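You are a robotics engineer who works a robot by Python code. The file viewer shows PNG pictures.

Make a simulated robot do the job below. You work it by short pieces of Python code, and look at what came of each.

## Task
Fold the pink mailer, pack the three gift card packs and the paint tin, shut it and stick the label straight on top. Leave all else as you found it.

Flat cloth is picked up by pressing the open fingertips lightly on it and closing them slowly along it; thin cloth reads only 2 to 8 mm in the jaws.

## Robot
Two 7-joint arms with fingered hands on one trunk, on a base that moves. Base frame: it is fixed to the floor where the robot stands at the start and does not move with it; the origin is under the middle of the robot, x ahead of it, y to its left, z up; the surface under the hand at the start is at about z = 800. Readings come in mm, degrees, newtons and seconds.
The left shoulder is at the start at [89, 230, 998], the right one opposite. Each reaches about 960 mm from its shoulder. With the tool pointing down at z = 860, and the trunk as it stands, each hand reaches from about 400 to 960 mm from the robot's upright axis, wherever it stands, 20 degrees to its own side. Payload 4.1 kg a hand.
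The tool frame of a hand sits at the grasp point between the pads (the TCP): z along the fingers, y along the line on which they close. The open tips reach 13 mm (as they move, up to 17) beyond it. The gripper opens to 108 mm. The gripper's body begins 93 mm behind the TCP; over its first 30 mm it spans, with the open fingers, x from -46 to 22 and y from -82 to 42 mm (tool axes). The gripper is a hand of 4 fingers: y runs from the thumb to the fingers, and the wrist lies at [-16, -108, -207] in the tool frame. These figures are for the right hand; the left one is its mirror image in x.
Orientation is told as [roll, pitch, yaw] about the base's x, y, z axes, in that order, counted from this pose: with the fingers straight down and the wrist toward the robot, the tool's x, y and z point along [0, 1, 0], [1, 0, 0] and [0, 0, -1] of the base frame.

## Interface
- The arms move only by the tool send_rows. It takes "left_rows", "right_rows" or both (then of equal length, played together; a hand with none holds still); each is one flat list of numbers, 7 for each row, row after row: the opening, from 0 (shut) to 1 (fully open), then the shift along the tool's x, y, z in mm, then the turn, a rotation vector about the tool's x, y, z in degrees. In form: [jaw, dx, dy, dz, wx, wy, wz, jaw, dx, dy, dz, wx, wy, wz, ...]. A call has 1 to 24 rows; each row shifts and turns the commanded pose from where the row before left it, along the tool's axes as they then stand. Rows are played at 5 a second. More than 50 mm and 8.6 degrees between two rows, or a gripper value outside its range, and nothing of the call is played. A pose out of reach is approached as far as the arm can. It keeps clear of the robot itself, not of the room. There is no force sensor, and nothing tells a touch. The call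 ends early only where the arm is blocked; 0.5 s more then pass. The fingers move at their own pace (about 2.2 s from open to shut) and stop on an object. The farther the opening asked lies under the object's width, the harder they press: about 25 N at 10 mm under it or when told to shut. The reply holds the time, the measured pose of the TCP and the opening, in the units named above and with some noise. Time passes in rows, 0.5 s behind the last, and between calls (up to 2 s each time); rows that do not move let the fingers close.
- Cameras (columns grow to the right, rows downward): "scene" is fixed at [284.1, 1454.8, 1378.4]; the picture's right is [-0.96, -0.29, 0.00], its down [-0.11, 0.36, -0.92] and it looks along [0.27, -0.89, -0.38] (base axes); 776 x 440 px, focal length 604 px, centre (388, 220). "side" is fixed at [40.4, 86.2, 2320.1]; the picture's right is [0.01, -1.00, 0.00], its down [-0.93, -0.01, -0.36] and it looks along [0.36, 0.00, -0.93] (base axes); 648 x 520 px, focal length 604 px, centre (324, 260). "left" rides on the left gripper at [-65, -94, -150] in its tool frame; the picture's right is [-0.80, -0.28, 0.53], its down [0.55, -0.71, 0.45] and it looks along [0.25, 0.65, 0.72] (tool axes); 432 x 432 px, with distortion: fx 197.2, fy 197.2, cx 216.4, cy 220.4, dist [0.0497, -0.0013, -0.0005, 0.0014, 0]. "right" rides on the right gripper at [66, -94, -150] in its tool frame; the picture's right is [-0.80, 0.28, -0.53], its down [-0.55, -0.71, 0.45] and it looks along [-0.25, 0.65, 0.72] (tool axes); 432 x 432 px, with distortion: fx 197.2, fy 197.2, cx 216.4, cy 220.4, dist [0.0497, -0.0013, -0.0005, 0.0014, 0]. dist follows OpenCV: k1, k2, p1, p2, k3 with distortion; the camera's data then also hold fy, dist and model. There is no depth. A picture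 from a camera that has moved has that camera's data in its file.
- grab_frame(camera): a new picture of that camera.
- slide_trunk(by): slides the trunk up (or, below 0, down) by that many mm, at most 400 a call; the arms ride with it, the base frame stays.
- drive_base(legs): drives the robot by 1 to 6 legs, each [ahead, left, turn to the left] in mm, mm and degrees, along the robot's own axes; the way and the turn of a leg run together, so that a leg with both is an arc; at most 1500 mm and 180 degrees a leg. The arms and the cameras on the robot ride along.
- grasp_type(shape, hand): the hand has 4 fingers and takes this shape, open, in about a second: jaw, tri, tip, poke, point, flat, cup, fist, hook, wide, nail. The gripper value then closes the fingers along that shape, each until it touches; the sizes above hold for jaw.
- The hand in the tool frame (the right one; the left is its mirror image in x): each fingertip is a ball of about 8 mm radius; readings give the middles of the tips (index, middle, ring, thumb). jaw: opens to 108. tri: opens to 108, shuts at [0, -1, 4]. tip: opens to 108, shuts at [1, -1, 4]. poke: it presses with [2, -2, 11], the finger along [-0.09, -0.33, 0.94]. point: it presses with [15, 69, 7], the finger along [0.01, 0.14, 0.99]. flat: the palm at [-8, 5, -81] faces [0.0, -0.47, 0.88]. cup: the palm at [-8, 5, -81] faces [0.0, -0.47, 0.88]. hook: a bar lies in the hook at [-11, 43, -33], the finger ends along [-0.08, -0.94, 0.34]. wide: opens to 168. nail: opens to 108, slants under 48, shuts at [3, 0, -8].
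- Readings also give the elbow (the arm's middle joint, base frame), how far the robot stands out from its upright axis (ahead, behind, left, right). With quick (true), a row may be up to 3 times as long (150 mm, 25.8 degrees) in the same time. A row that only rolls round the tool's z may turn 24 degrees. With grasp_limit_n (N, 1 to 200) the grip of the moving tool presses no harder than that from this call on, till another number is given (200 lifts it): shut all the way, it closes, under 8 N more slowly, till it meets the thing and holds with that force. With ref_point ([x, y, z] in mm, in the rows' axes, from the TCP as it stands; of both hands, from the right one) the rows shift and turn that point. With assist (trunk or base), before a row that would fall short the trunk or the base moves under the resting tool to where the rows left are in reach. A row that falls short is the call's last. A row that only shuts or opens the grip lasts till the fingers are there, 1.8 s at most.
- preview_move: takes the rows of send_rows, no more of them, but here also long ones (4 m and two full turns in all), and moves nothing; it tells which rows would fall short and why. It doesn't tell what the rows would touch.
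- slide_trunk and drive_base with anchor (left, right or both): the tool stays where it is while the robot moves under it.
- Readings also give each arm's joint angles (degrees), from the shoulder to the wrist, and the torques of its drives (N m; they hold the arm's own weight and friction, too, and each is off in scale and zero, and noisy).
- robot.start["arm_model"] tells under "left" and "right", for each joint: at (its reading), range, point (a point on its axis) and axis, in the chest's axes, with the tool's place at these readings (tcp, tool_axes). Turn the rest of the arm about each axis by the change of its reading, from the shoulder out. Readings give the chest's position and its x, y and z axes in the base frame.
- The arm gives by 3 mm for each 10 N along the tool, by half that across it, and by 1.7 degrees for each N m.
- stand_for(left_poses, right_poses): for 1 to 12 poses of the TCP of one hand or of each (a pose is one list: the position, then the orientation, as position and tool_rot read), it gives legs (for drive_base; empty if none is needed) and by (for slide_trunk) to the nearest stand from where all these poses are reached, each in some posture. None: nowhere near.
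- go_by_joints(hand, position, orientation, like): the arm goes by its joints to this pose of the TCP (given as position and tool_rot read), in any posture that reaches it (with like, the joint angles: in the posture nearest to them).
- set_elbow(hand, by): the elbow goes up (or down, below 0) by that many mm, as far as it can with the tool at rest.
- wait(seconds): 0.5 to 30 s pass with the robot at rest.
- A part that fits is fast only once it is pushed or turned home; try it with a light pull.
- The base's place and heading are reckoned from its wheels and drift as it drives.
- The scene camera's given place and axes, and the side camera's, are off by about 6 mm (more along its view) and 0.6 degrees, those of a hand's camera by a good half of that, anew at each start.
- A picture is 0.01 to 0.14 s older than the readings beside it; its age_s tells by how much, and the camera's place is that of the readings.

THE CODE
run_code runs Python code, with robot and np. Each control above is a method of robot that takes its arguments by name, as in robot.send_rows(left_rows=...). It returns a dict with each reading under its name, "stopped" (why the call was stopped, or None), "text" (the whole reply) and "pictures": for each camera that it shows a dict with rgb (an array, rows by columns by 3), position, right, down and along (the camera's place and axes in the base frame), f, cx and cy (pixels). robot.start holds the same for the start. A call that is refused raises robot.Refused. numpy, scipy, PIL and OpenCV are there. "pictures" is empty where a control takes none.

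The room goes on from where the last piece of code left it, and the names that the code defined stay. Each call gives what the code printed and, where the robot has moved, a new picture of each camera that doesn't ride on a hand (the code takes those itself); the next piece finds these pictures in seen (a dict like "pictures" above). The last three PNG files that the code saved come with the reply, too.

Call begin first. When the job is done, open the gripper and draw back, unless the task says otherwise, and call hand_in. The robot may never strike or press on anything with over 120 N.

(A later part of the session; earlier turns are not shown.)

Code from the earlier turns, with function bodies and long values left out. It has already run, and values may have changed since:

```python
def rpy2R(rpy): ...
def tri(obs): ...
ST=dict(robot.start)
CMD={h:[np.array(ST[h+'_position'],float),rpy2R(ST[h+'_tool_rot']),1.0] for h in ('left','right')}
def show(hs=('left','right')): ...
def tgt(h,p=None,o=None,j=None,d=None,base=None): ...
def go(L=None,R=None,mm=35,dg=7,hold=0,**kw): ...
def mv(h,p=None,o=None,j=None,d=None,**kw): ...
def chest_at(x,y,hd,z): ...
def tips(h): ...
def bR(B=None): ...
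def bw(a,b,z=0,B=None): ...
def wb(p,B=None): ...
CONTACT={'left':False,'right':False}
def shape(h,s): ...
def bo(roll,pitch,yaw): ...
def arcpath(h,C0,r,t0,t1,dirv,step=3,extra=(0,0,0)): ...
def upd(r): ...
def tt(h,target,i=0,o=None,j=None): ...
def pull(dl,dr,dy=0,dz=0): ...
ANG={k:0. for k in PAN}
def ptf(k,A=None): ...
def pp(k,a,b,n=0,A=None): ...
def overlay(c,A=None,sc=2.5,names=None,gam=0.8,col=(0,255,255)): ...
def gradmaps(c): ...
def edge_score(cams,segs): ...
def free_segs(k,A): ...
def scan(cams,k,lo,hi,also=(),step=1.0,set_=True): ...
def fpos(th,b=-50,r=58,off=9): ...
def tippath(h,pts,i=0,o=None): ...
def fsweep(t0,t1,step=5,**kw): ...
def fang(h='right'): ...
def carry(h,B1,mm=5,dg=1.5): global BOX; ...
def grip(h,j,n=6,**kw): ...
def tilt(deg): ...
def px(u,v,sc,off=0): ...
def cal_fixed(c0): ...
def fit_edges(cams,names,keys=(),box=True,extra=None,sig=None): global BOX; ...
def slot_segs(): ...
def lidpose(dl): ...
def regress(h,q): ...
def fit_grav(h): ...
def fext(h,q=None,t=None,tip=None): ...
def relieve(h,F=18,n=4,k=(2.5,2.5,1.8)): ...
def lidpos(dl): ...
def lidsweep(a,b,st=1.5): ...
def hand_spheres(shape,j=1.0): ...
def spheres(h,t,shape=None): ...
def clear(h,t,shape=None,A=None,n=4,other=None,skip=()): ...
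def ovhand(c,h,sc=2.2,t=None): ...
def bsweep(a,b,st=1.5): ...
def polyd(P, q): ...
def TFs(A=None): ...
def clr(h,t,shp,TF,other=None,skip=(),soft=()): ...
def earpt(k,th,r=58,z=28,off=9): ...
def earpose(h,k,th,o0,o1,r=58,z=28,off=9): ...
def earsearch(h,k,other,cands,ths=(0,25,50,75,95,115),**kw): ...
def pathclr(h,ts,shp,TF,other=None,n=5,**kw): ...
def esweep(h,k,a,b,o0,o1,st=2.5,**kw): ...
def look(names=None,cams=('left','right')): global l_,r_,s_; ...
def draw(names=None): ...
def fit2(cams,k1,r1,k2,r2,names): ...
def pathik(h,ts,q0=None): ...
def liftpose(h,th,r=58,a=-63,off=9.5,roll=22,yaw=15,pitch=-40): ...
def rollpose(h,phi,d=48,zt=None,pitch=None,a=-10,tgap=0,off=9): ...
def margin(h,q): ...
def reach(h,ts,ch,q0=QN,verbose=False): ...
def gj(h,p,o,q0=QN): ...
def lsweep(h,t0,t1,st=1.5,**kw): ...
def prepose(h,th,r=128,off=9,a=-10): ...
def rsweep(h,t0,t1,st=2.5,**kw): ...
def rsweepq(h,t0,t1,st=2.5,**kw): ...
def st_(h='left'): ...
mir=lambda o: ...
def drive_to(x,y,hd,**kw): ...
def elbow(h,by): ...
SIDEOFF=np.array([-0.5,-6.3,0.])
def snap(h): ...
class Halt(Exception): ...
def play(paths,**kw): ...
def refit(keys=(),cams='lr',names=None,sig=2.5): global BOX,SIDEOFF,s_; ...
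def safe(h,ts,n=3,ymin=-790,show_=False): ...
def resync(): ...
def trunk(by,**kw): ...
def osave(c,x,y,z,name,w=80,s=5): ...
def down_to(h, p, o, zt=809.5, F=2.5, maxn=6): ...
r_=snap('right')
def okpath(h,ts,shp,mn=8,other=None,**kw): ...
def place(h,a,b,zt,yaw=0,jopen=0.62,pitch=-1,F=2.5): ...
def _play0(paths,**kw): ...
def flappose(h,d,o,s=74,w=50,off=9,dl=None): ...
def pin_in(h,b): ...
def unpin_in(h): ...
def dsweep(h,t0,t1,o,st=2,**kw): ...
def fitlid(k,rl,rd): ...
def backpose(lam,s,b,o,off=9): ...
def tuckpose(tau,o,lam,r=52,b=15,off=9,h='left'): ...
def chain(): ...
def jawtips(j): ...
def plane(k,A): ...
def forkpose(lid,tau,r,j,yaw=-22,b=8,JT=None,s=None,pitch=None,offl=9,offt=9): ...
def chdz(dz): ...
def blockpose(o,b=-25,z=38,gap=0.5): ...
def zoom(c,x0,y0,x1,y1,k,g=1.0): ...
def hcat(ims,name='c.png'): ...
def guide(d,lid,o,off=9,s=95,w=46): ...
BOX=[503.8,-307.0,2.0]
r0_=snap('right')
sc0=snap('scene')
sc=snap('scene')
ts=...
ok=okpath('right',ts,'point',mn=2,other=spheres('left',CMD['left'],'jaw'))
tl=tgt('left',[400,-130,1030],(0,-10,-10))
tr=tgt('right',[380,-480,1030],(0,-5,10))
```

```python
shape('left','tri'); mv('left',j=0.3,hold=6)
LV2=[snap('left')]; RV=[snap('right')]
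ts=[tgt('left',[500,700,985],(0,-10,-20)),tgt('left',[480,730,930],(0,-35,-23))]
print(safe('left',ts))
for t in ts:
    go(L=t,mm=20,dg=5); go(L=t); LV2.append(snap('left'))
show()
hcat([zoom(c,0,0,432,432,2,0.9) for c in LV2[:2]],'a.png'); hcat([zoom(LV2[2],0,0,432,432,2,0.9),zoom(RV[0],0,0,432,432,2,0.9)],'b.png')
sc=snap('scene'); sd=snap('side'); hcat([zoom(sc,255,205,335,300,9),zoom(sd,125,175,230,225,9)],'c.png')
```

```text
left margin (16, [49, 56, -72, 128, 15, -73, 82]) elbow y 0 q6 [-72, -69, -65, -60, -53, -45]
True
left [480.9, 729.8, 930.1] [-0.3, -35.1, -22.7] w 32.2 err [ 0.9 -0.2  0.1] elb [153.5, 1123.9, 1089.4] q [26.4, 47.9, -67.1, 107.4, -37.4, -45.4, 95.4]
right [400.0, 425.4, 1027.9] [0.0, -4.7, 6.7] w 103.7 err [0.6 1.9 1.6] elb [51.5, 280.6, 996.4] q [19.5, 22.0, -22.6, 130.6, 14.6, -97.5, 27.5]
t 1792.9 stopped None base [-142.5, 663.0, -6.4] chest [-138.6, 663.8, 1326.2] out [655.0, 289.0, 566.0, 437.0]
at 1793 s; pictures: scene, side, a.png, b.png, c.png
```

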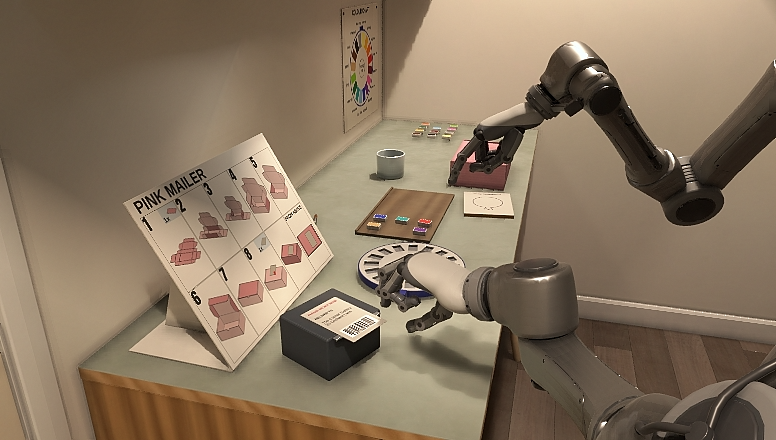

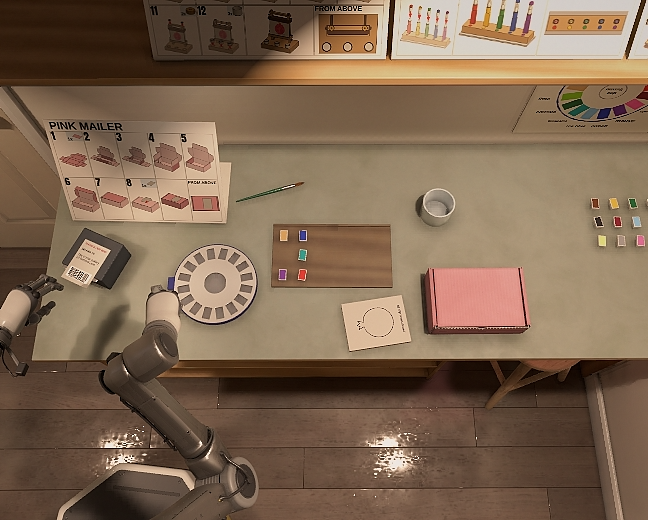

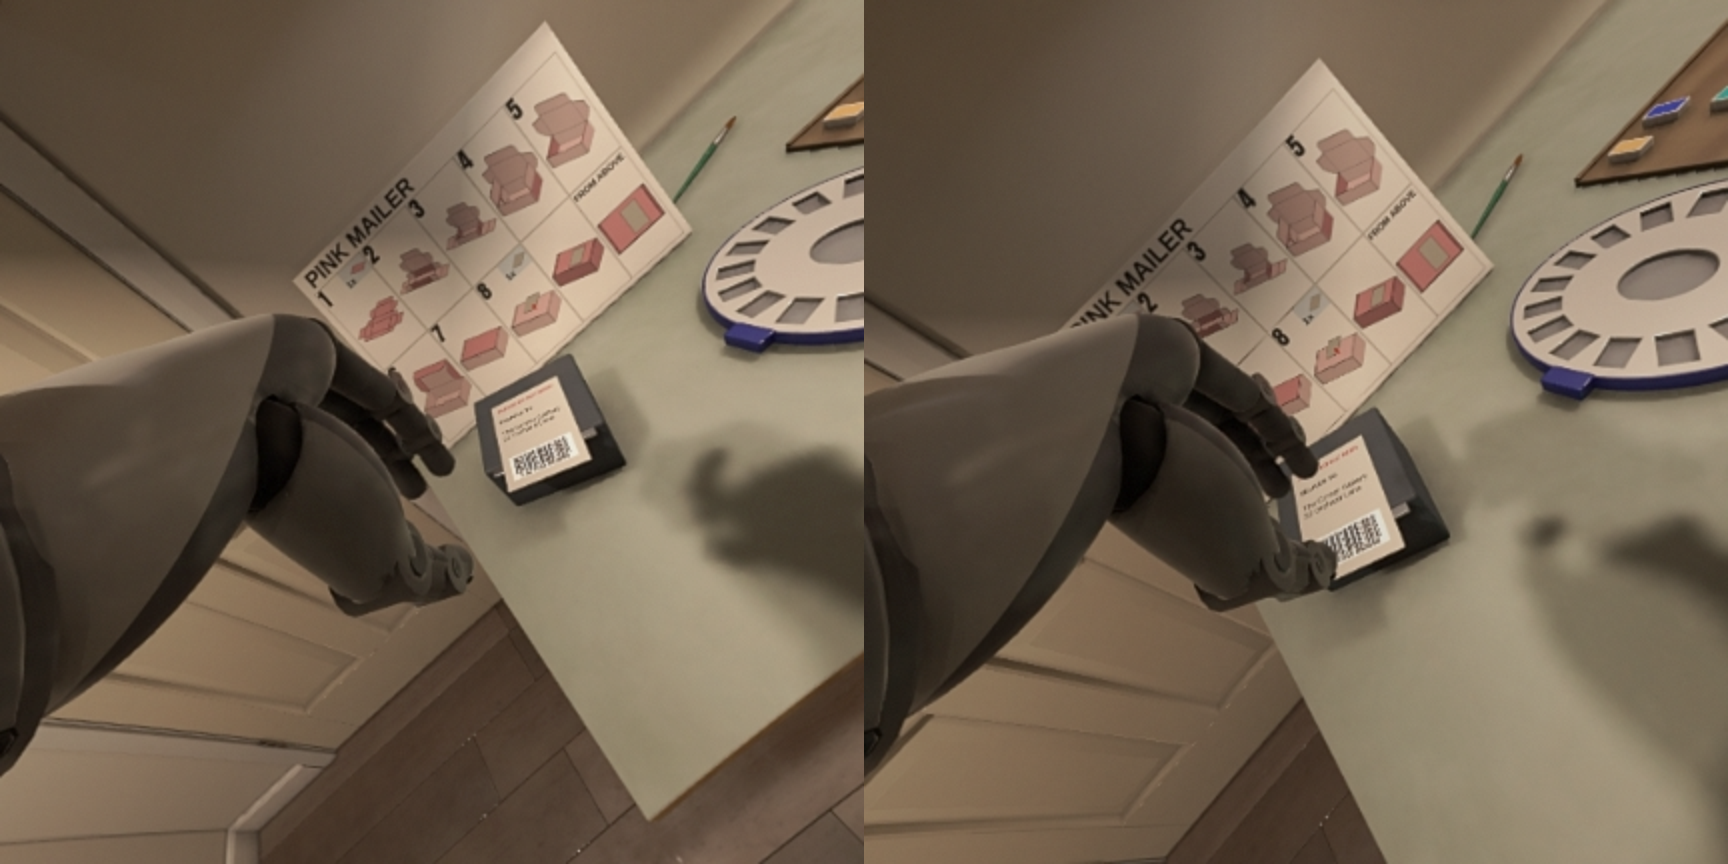

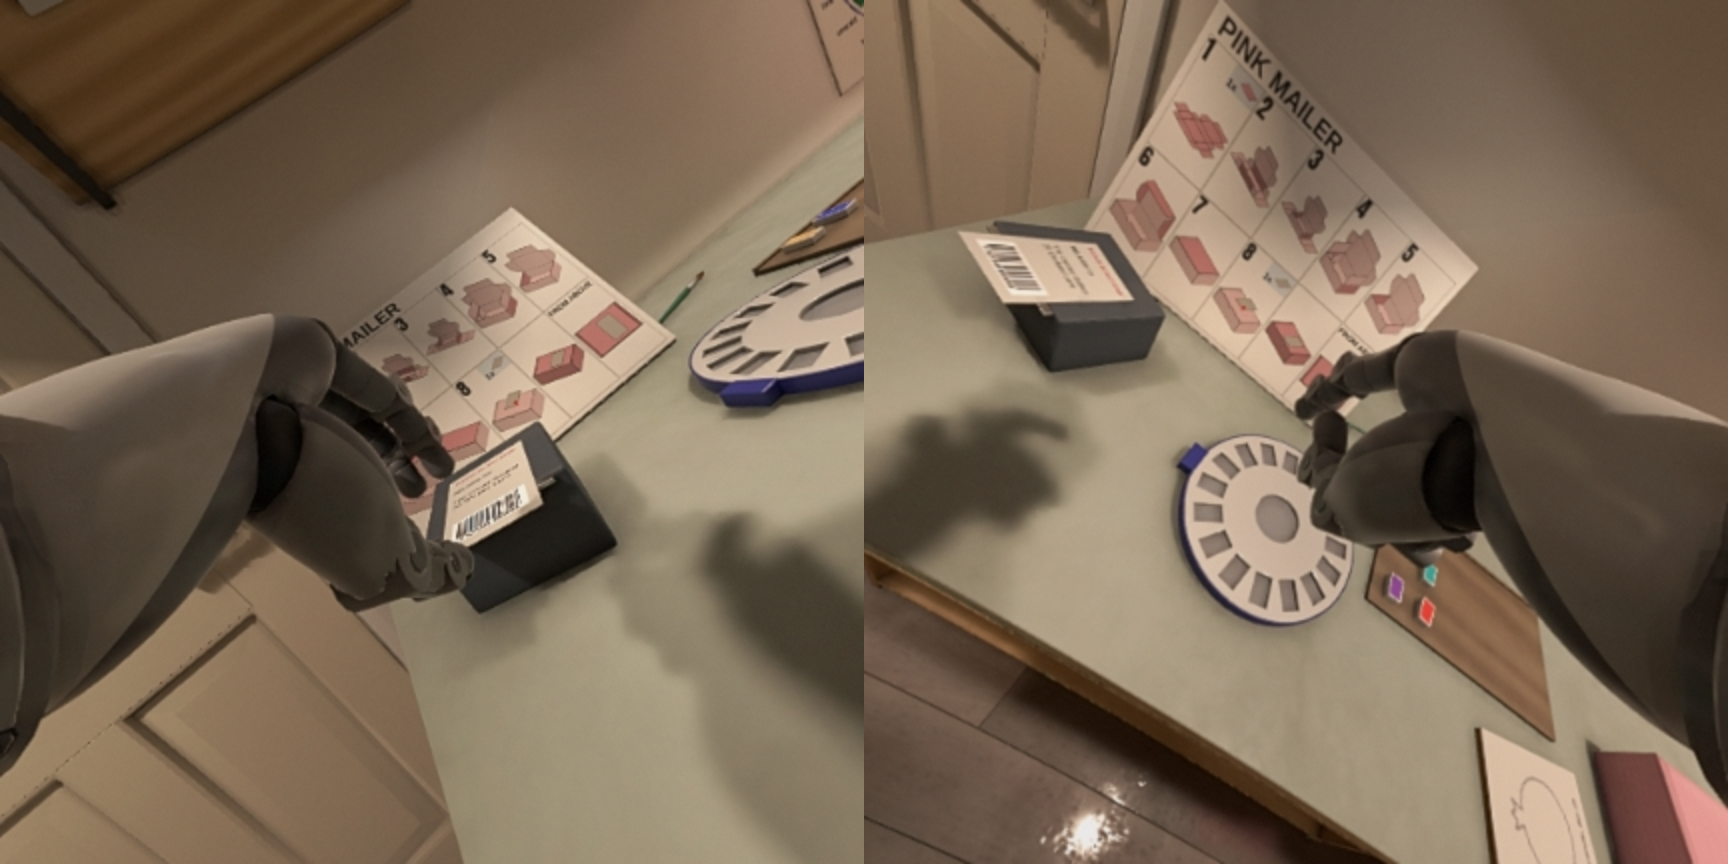

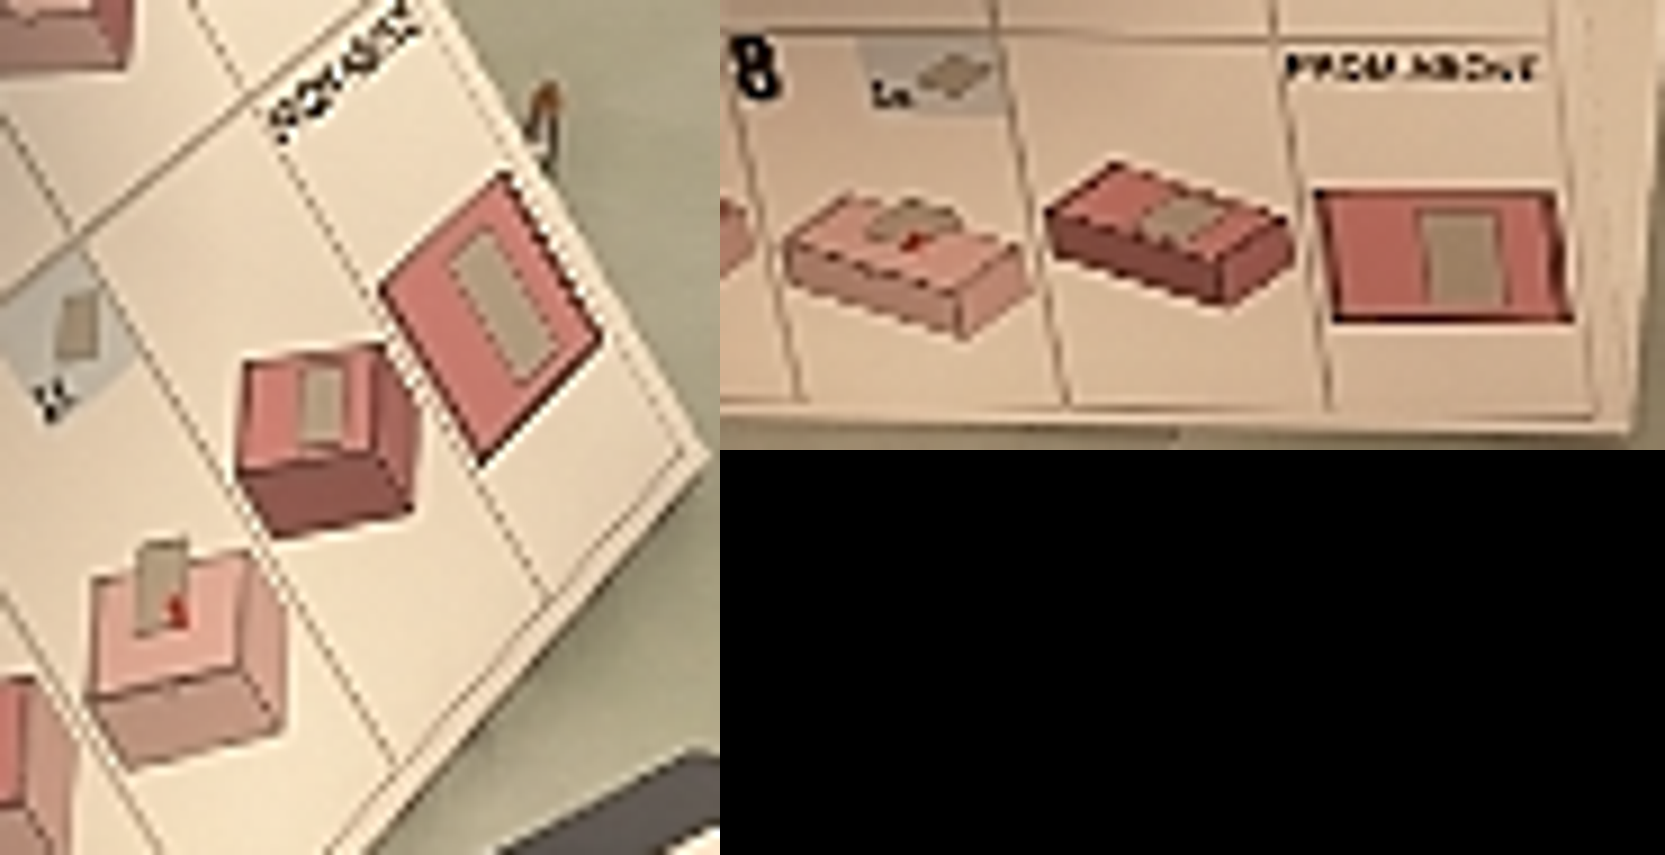

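```python
def z2(u,v): return (u/2-0.25,v/2-0.25)
obs={'FL':[(LV2[0],*z2(492,407)),(RV[0],*z2(233,245))],
     'FR':[(LV2[0],*z2(554,375)),(LV2[1],*z2(498,435)),(LV2[2],*z2(521,441)),(RV[0],*z2(270,300))],
     'NR':[(LV2[0],*z2(591,458)),(LV2[1],*z2(540,546)),(LV2[2],*z2(542,505)),(RV[0],*z2(141,303))],
     'NL':[(LV2[0],*z2(510,493)),(RV[0],*z2(95,232))]}
LC={}
for k,o in obs.items():
    p,res=tri(o); LC[k]=p; print(k,p.round(1),[r.tolist() for r in res])
for k in ('FR','NR'): print(k,'left only',tri(obs[k][:3])[0].round(1))
print(np.linalg.norm(LC['FL']-LC['FR']),np.linalg.norm(LC['NL']-LC['NR']),np.linalg.norm(LC['FL']-LC['NL']),np.linalg.norm(LC['FR']-LC['NR']))
```

```text
FL [649.9 697.9 878.8] [[0.1, 0.1], [0.1, -0.2]]
FR [622.3 630.6 876. ] [[0.7, 0.3], [-0.1, 0.2], [-0.9, -0.2], [0.4, 0.2]]
NR [518.6 677.3 875.3] [[-0.5, 0.0], [0.9, 0.4], [-0.6, -0.3], [0.2, 0.3]]
NL [547.6 746.4 875.8] [[-0.4, -0.4], [-0.5, 0.4]]
FR left only [626.  629.2 873.4]
NR left only [519.6 676.9 874.1]
72.79415909724591 74.95552165560319 113.21756577891249 113.72392140020233
at 1793 s; pictures: none, as the robot has not moved
```

```python
bar,res=tri([(LV2[0],*z2(596,432)),(LV2[1],*z2(544,507)),(LV2[2],*z2(553,480)),(RV[0],*z2(181,312))])
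NE=(LC['NL']+LC['NR'])/2; FE=(LC['FL']+LC['FR'])/2; ax=FE-NE; ax[2]=0; ax/=np.linalg.norm(ax); LY=np.degrees(np.arctan2(ax[1],ax[0]))
print('bar',bar.round(1),'from near edge',((bar-NE)@ax).round(1),NE.round(1),LY)
print(ST['left_fingertips'])
PIN=np.array([0,-1,4.])
def lpose(d,dz=0,pitch=-62,j=0.3):
    R=rpy2R((0,pitch,LY)); p=NE+ax*d; p[2]=875.2+dz; return [p-R@PIN,R,j]
ts=[lpose(-45,25,-55),lpose(-30)]
ok=safe('left',ts+[lpose(17)])
for t in ts+[lpose(17)]: print(min((round(s[1][2]-s[2]-800),s[0]) for s in spheres('left',t,'tri')))
if ok:
    for t in ts: go(L=t,mm=15,dg=4)
    go(L=ts[-1])
show()
l_=snap('left'); sc=snap('scene'); sd=snap('side'); r_=snap('right')
hcat([zoom(l_,130,150,340,360,4,0.75),zoom(sc,270,250,470,400,5,0.8)])
hcat([zoom(sd,20,210,150,340,6),zoom(r_,0,40,200,200,4)],'b.png')
```

```text
bar [536.2 656.3 874.8] from near edge 26.1 [533.1 711.8 875.5] -24.812165307254894
[[-9.1, 23.8, 4.3], [9.1, 24.0, 3.8], [27.1, -7.6, -59.7], [2.1, -23.8, 2.5]]
left margin (19, [30, 35, -70, 68, -96, -49, 153]) elbow y 0 q6 [-40, -39, -43, -46, -48, -51, -50, -50, -49]
(73, 'tT')
(24, 'wrist')
(24, 'wrist')
left [502.7, 727.0, 878.5] [-0.3, -62.1, -24.2] w 32.2 err [-0.4  1.3  0.5] elb [136.8, 1078.9, 1039.6] q [21.8, 38.3, -62.3, 76.6, -100.8, -47.3, 150.0]
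right [400.2, 425.2, 1027.7] [0.1, -4.7, 6.7] w 103.7 err [0.8 1.7 1.4] elb [48.6, 278.3, 996.2] q [19.6, 22.0, -22.6, 130.7, 14.7, -97.7, 27.6]
t 1795.9 stopped None base [-142.5, 663.0, -6.4] chest [-137.1, 663.4, 1325.4] out [664.0, 289.0, 526.0, 438.0]
at 1796 s; pictures: scene, side, c.png, b.png
```

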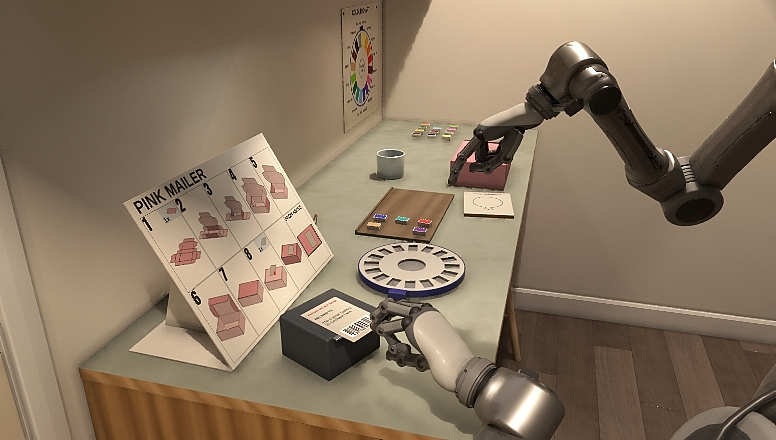

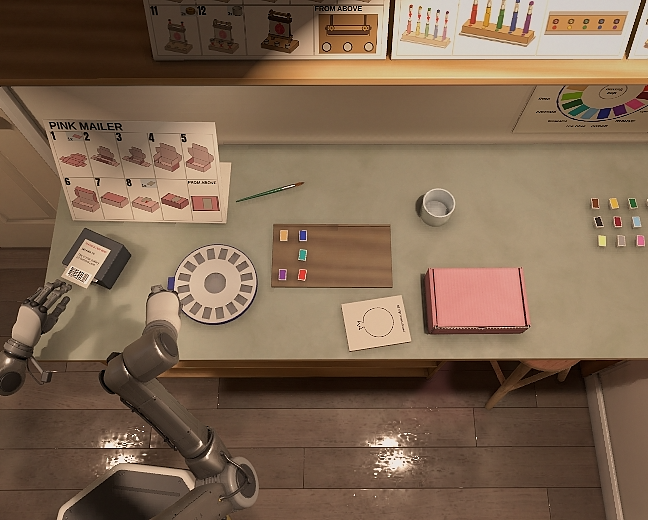

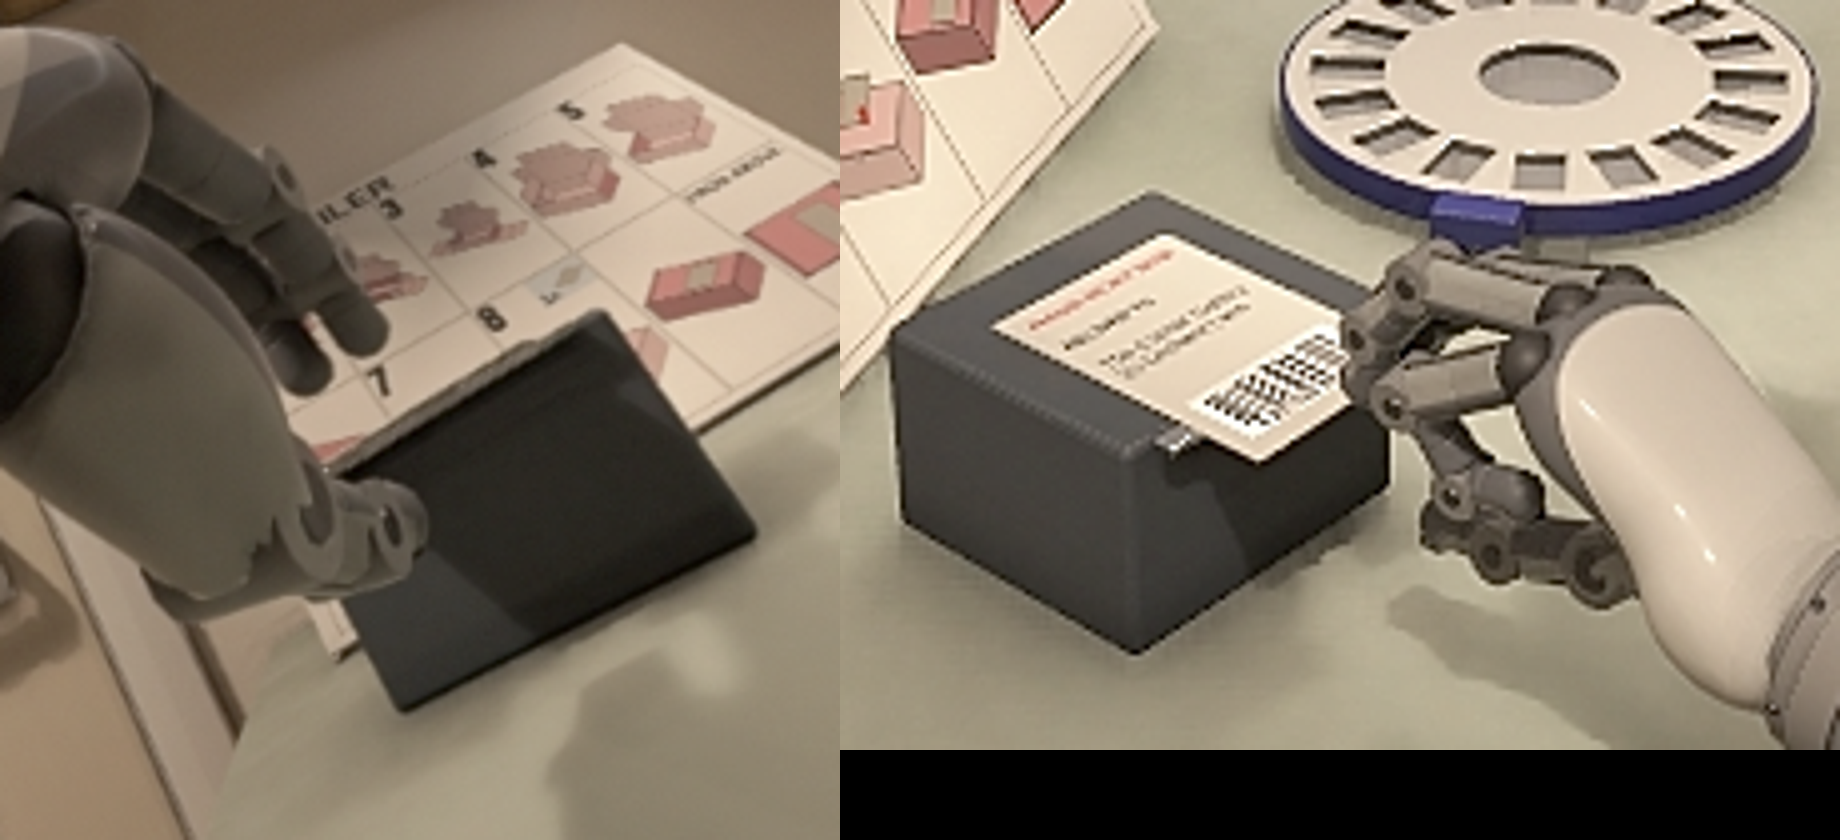

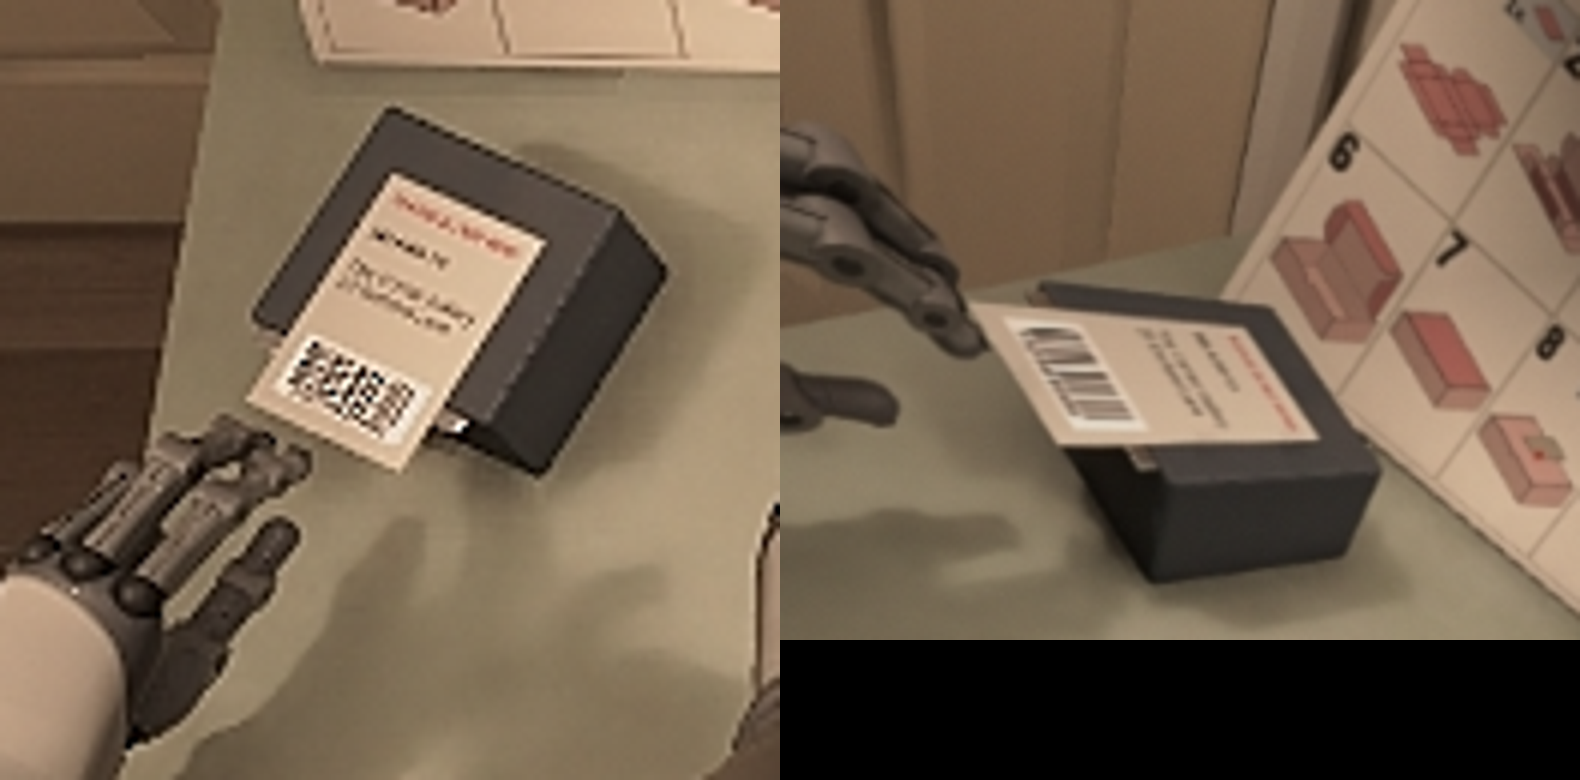

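```python
tr=tgt('right',[500,520,950],(0,-20,50))
if safe('right',[tr]): go(R=tr,mm=25,dg=5)
go(L=lpose(-10),mm=6); go(L=lpose(13),mm=4); go(L=lpose(13))
show(); print([(round(float((p-NE)@ax),1),round(float(np.cross(ax,p-NE)[2]),1),round(p[2],1)) for p in tips('left')])
l_=snap('left'); sc=snap('scene'); sd=snap('side'); r_=snap('right')
hcat([zoom(l_,130,150,340,360,4,0.75),zoom(r_,0,20,260,280,3,0.8)])
hcat([zoom(sd,20,210,150,340,6),zoom(sc,270,250,470,400,5,0.8)],'b.png')
```

```text
right margin (20, [19, 23, -23, 124, 24, -81, 16]) elbow y 0 q6 [-81, -68, -58]
left [541.4, 708.4, 878.9] [0.1, -62.3, -25.1] w 32.2 err [-0.7  0.7  0.9] elb [159.1, 1054.2, 1041.8] q [26.6, 35.1, -62.7, 69.9, -101.5, -45.8, 153.2]
right [502.1, 516.3, 949.4] [-0.1, -20.0, 49.9] w 103.7 err [ 2.1 -3.7 -0.6] elb [88.0, 257.1, 1027.1] q [26.1, 26.0, -27.2, 103.8, 52.7, -56.3, -17.1]
t 1801.8 stopped None base [-142.5, 663.0, -6.4] chest [-137.6, 663.4, 1325.5] out [705.0, 289.0, 503.0, 458.0]
[(23.8, -8.8, np.float64(898.0)), (23.5, 9.4, np.float64(898.4)), (-47.3, 27.6, np.float64(899.9)), (0.1, 2.5, np.float64(856.7))]
at 1802 s; pictures: scene, side, c.png, b.png
```

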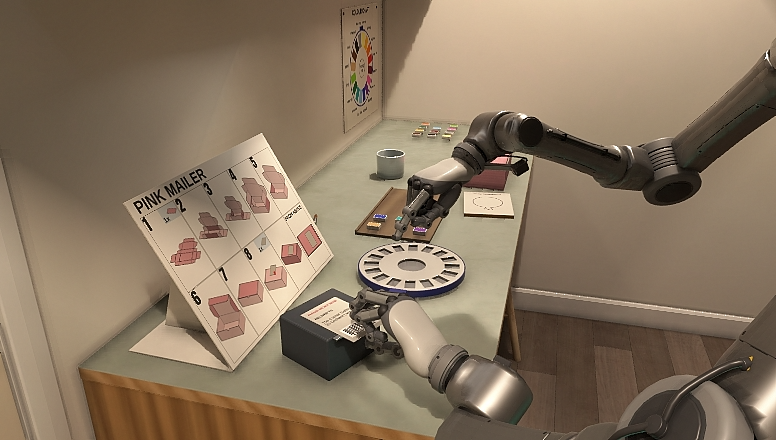

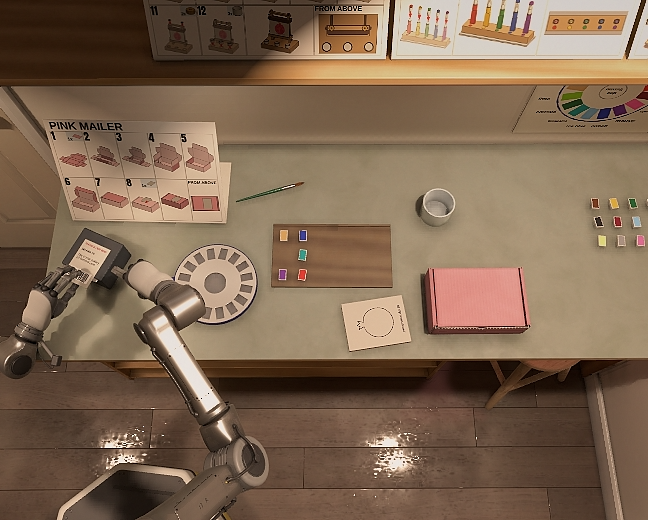

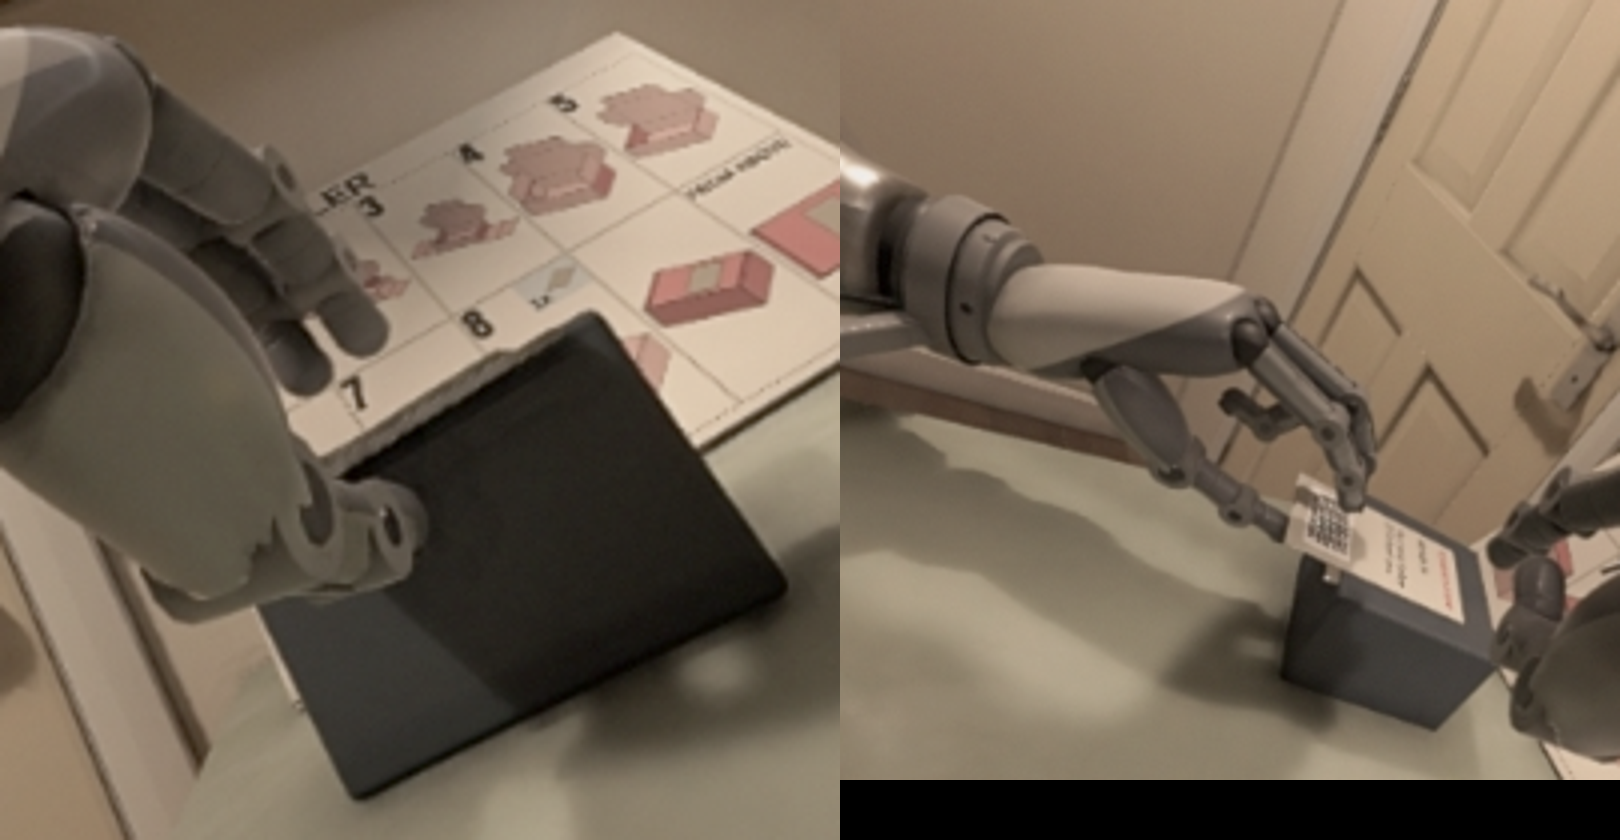

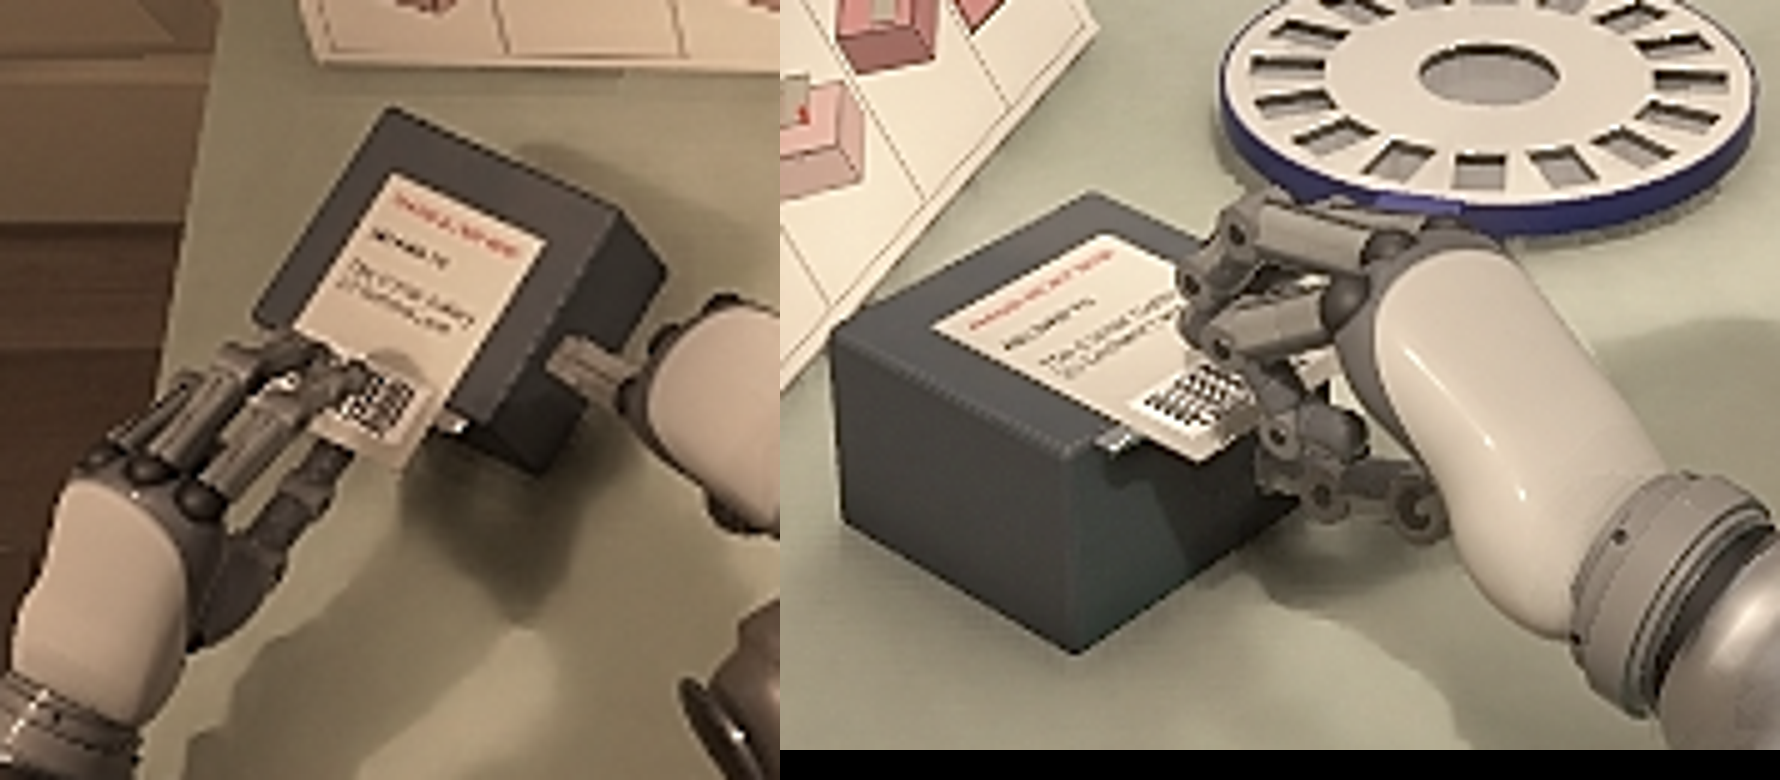

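```python
go(L=lpose(17,-2),mm=3); go(L=lpose(17,-2))
def rel(): return [(round(float((p-NE)@ax),1),round(float(np.cross(ax,p-NE)[2]),1),round(float(p[2]),1)) for p in tips('left')]
print(rel())
mv('left',j=0.12,hold=3,grasp_limit_n=12); print(rel())
w=grip('left',0.0,grasp_limit_n=12); print(w,rel(),fext('left').round(1))
l_=snap('left'); sc=snap('scene'); sd=snap('side'); r_=snap('right')
hcat([zoom(l_,130,150,340,360,4,0.75),zoom(r_,90,110,250,270,5,0.8)])
hcat([zoom(sd,20,210,150,340,6),zoom(sc,270,250,470,400,5,0.8)],'b.png')
```

```text
[(29.5, -10.2, 894.8), (29.1, 8.0, 895.2), (-41.9, 25.6, 897.0), (5.6, 0.8, 853.6)]
[(23.1, -7.8, 887.3), (23.1, 10.4, 886.6), (-42.5, 29.2, 898.5), (9.2, 0.6, 864.2)]
4.6 [(20.8, -9.5, 880.3), (20.5, 9.0, 881.9), (-49.3, 25.9, 905.4), (12.4, -1.3, 868.1)] [-4.4 -1.5 10.9]
at 1807 s; pictures: scene, side, c.png, b.png
```

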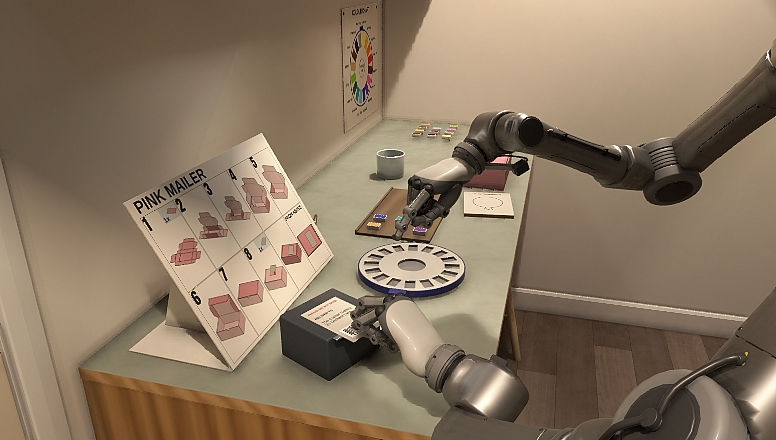

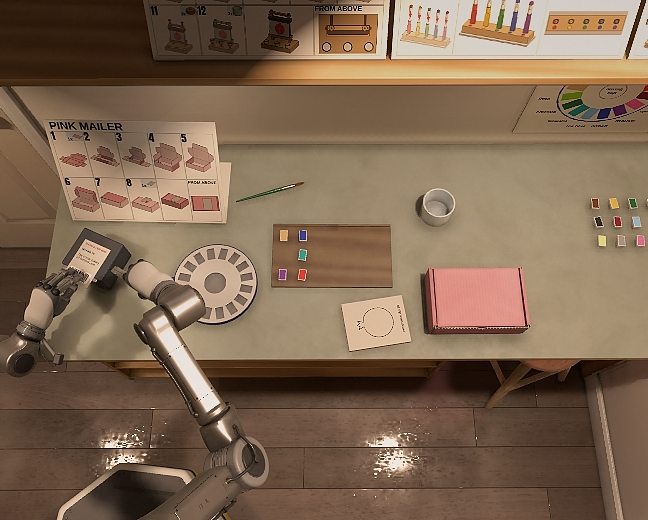

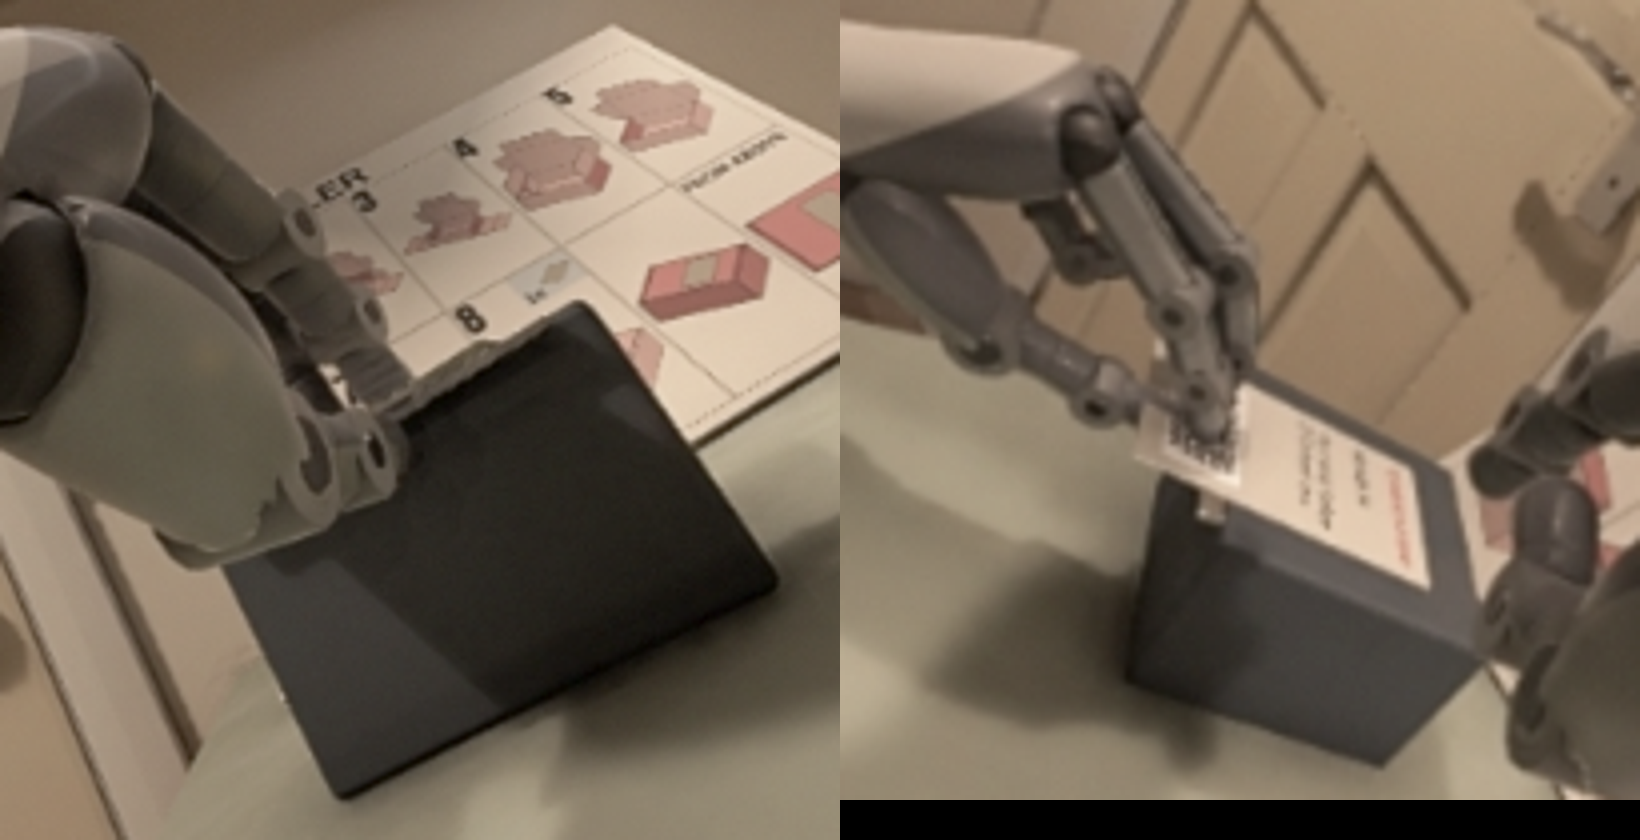

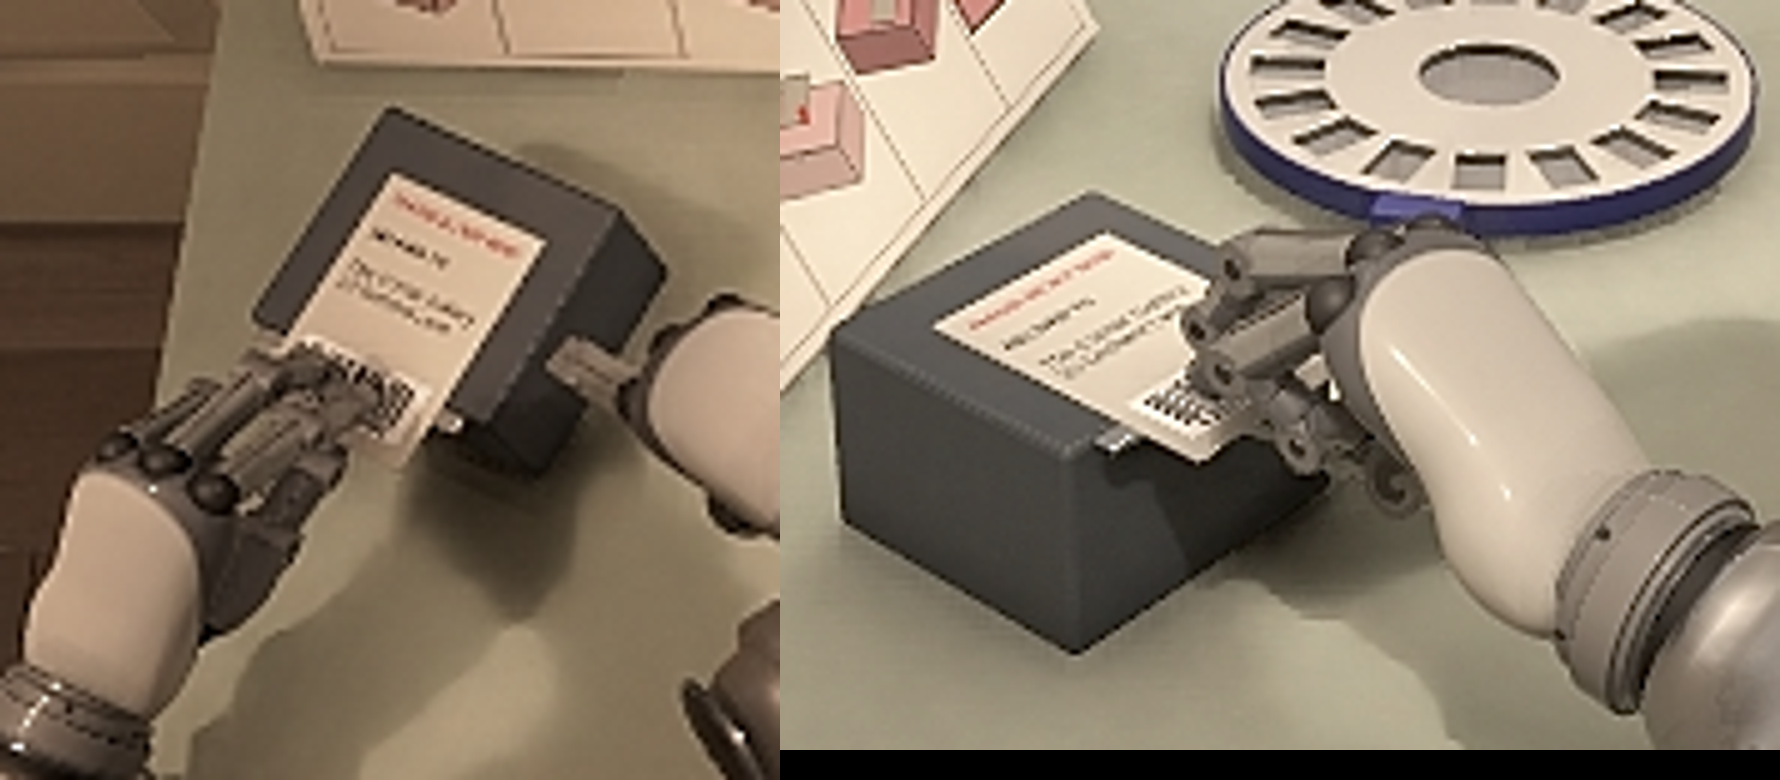

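```python
CONTACT['left']=True
mv('left',d=[0,0,3]); print(fext('left').round(1),ST['left_gripper_width'],rel())
for k in range(5):
    mv('left',d=-ax*3+np.array([0,0,0.8])); f=fext('left'); print(round(float(f@ax),1),round(f[2],1),ST['left_gripper_width'],rel()[0],rel()[3])
l_=snap('left'); sc=snap('scene'); sd=snap('side'); r_=snap('right')
hcat([zoom(l_,130,150,340,360,4,0.75),zoom(r_,90,110,250,270,5,0.8)])
hcat([zoom(sd,20,210,150,340,6),zoom(sc,270,250,470,400,5,0.8)],'b.png')
```

```text
[-4.  -2.5  5.1] 5.2 [(21.0, -9.5, 880.7), (20.3, 8.7, 882.3), (-49.0, 26.0, 905.9), (12.6, -1.3, 868.5)]
1.3 2.8 3.7 (17.7, -8.5, 880.5) (9.1, -0.2, 868.7)
1.4 2.6 4.8 (15.3, -7.6, 882.0) (6.5, 1.1, 868.9)
1.5 2.8 4.1 (12.6, -9.0, 883.8) (3.8, -0.2, 870.8)
-0.2 3.3 4.1 (8.7, -7.6, 883.1) (-0.1, 1.2, 870.0)
0.8 2.8 4.1 (5.3, -8.0, 883.7) (-2.5, -0.9, 871.4)
at 1811 s; pictures: scene, side, c.png, b.png
```

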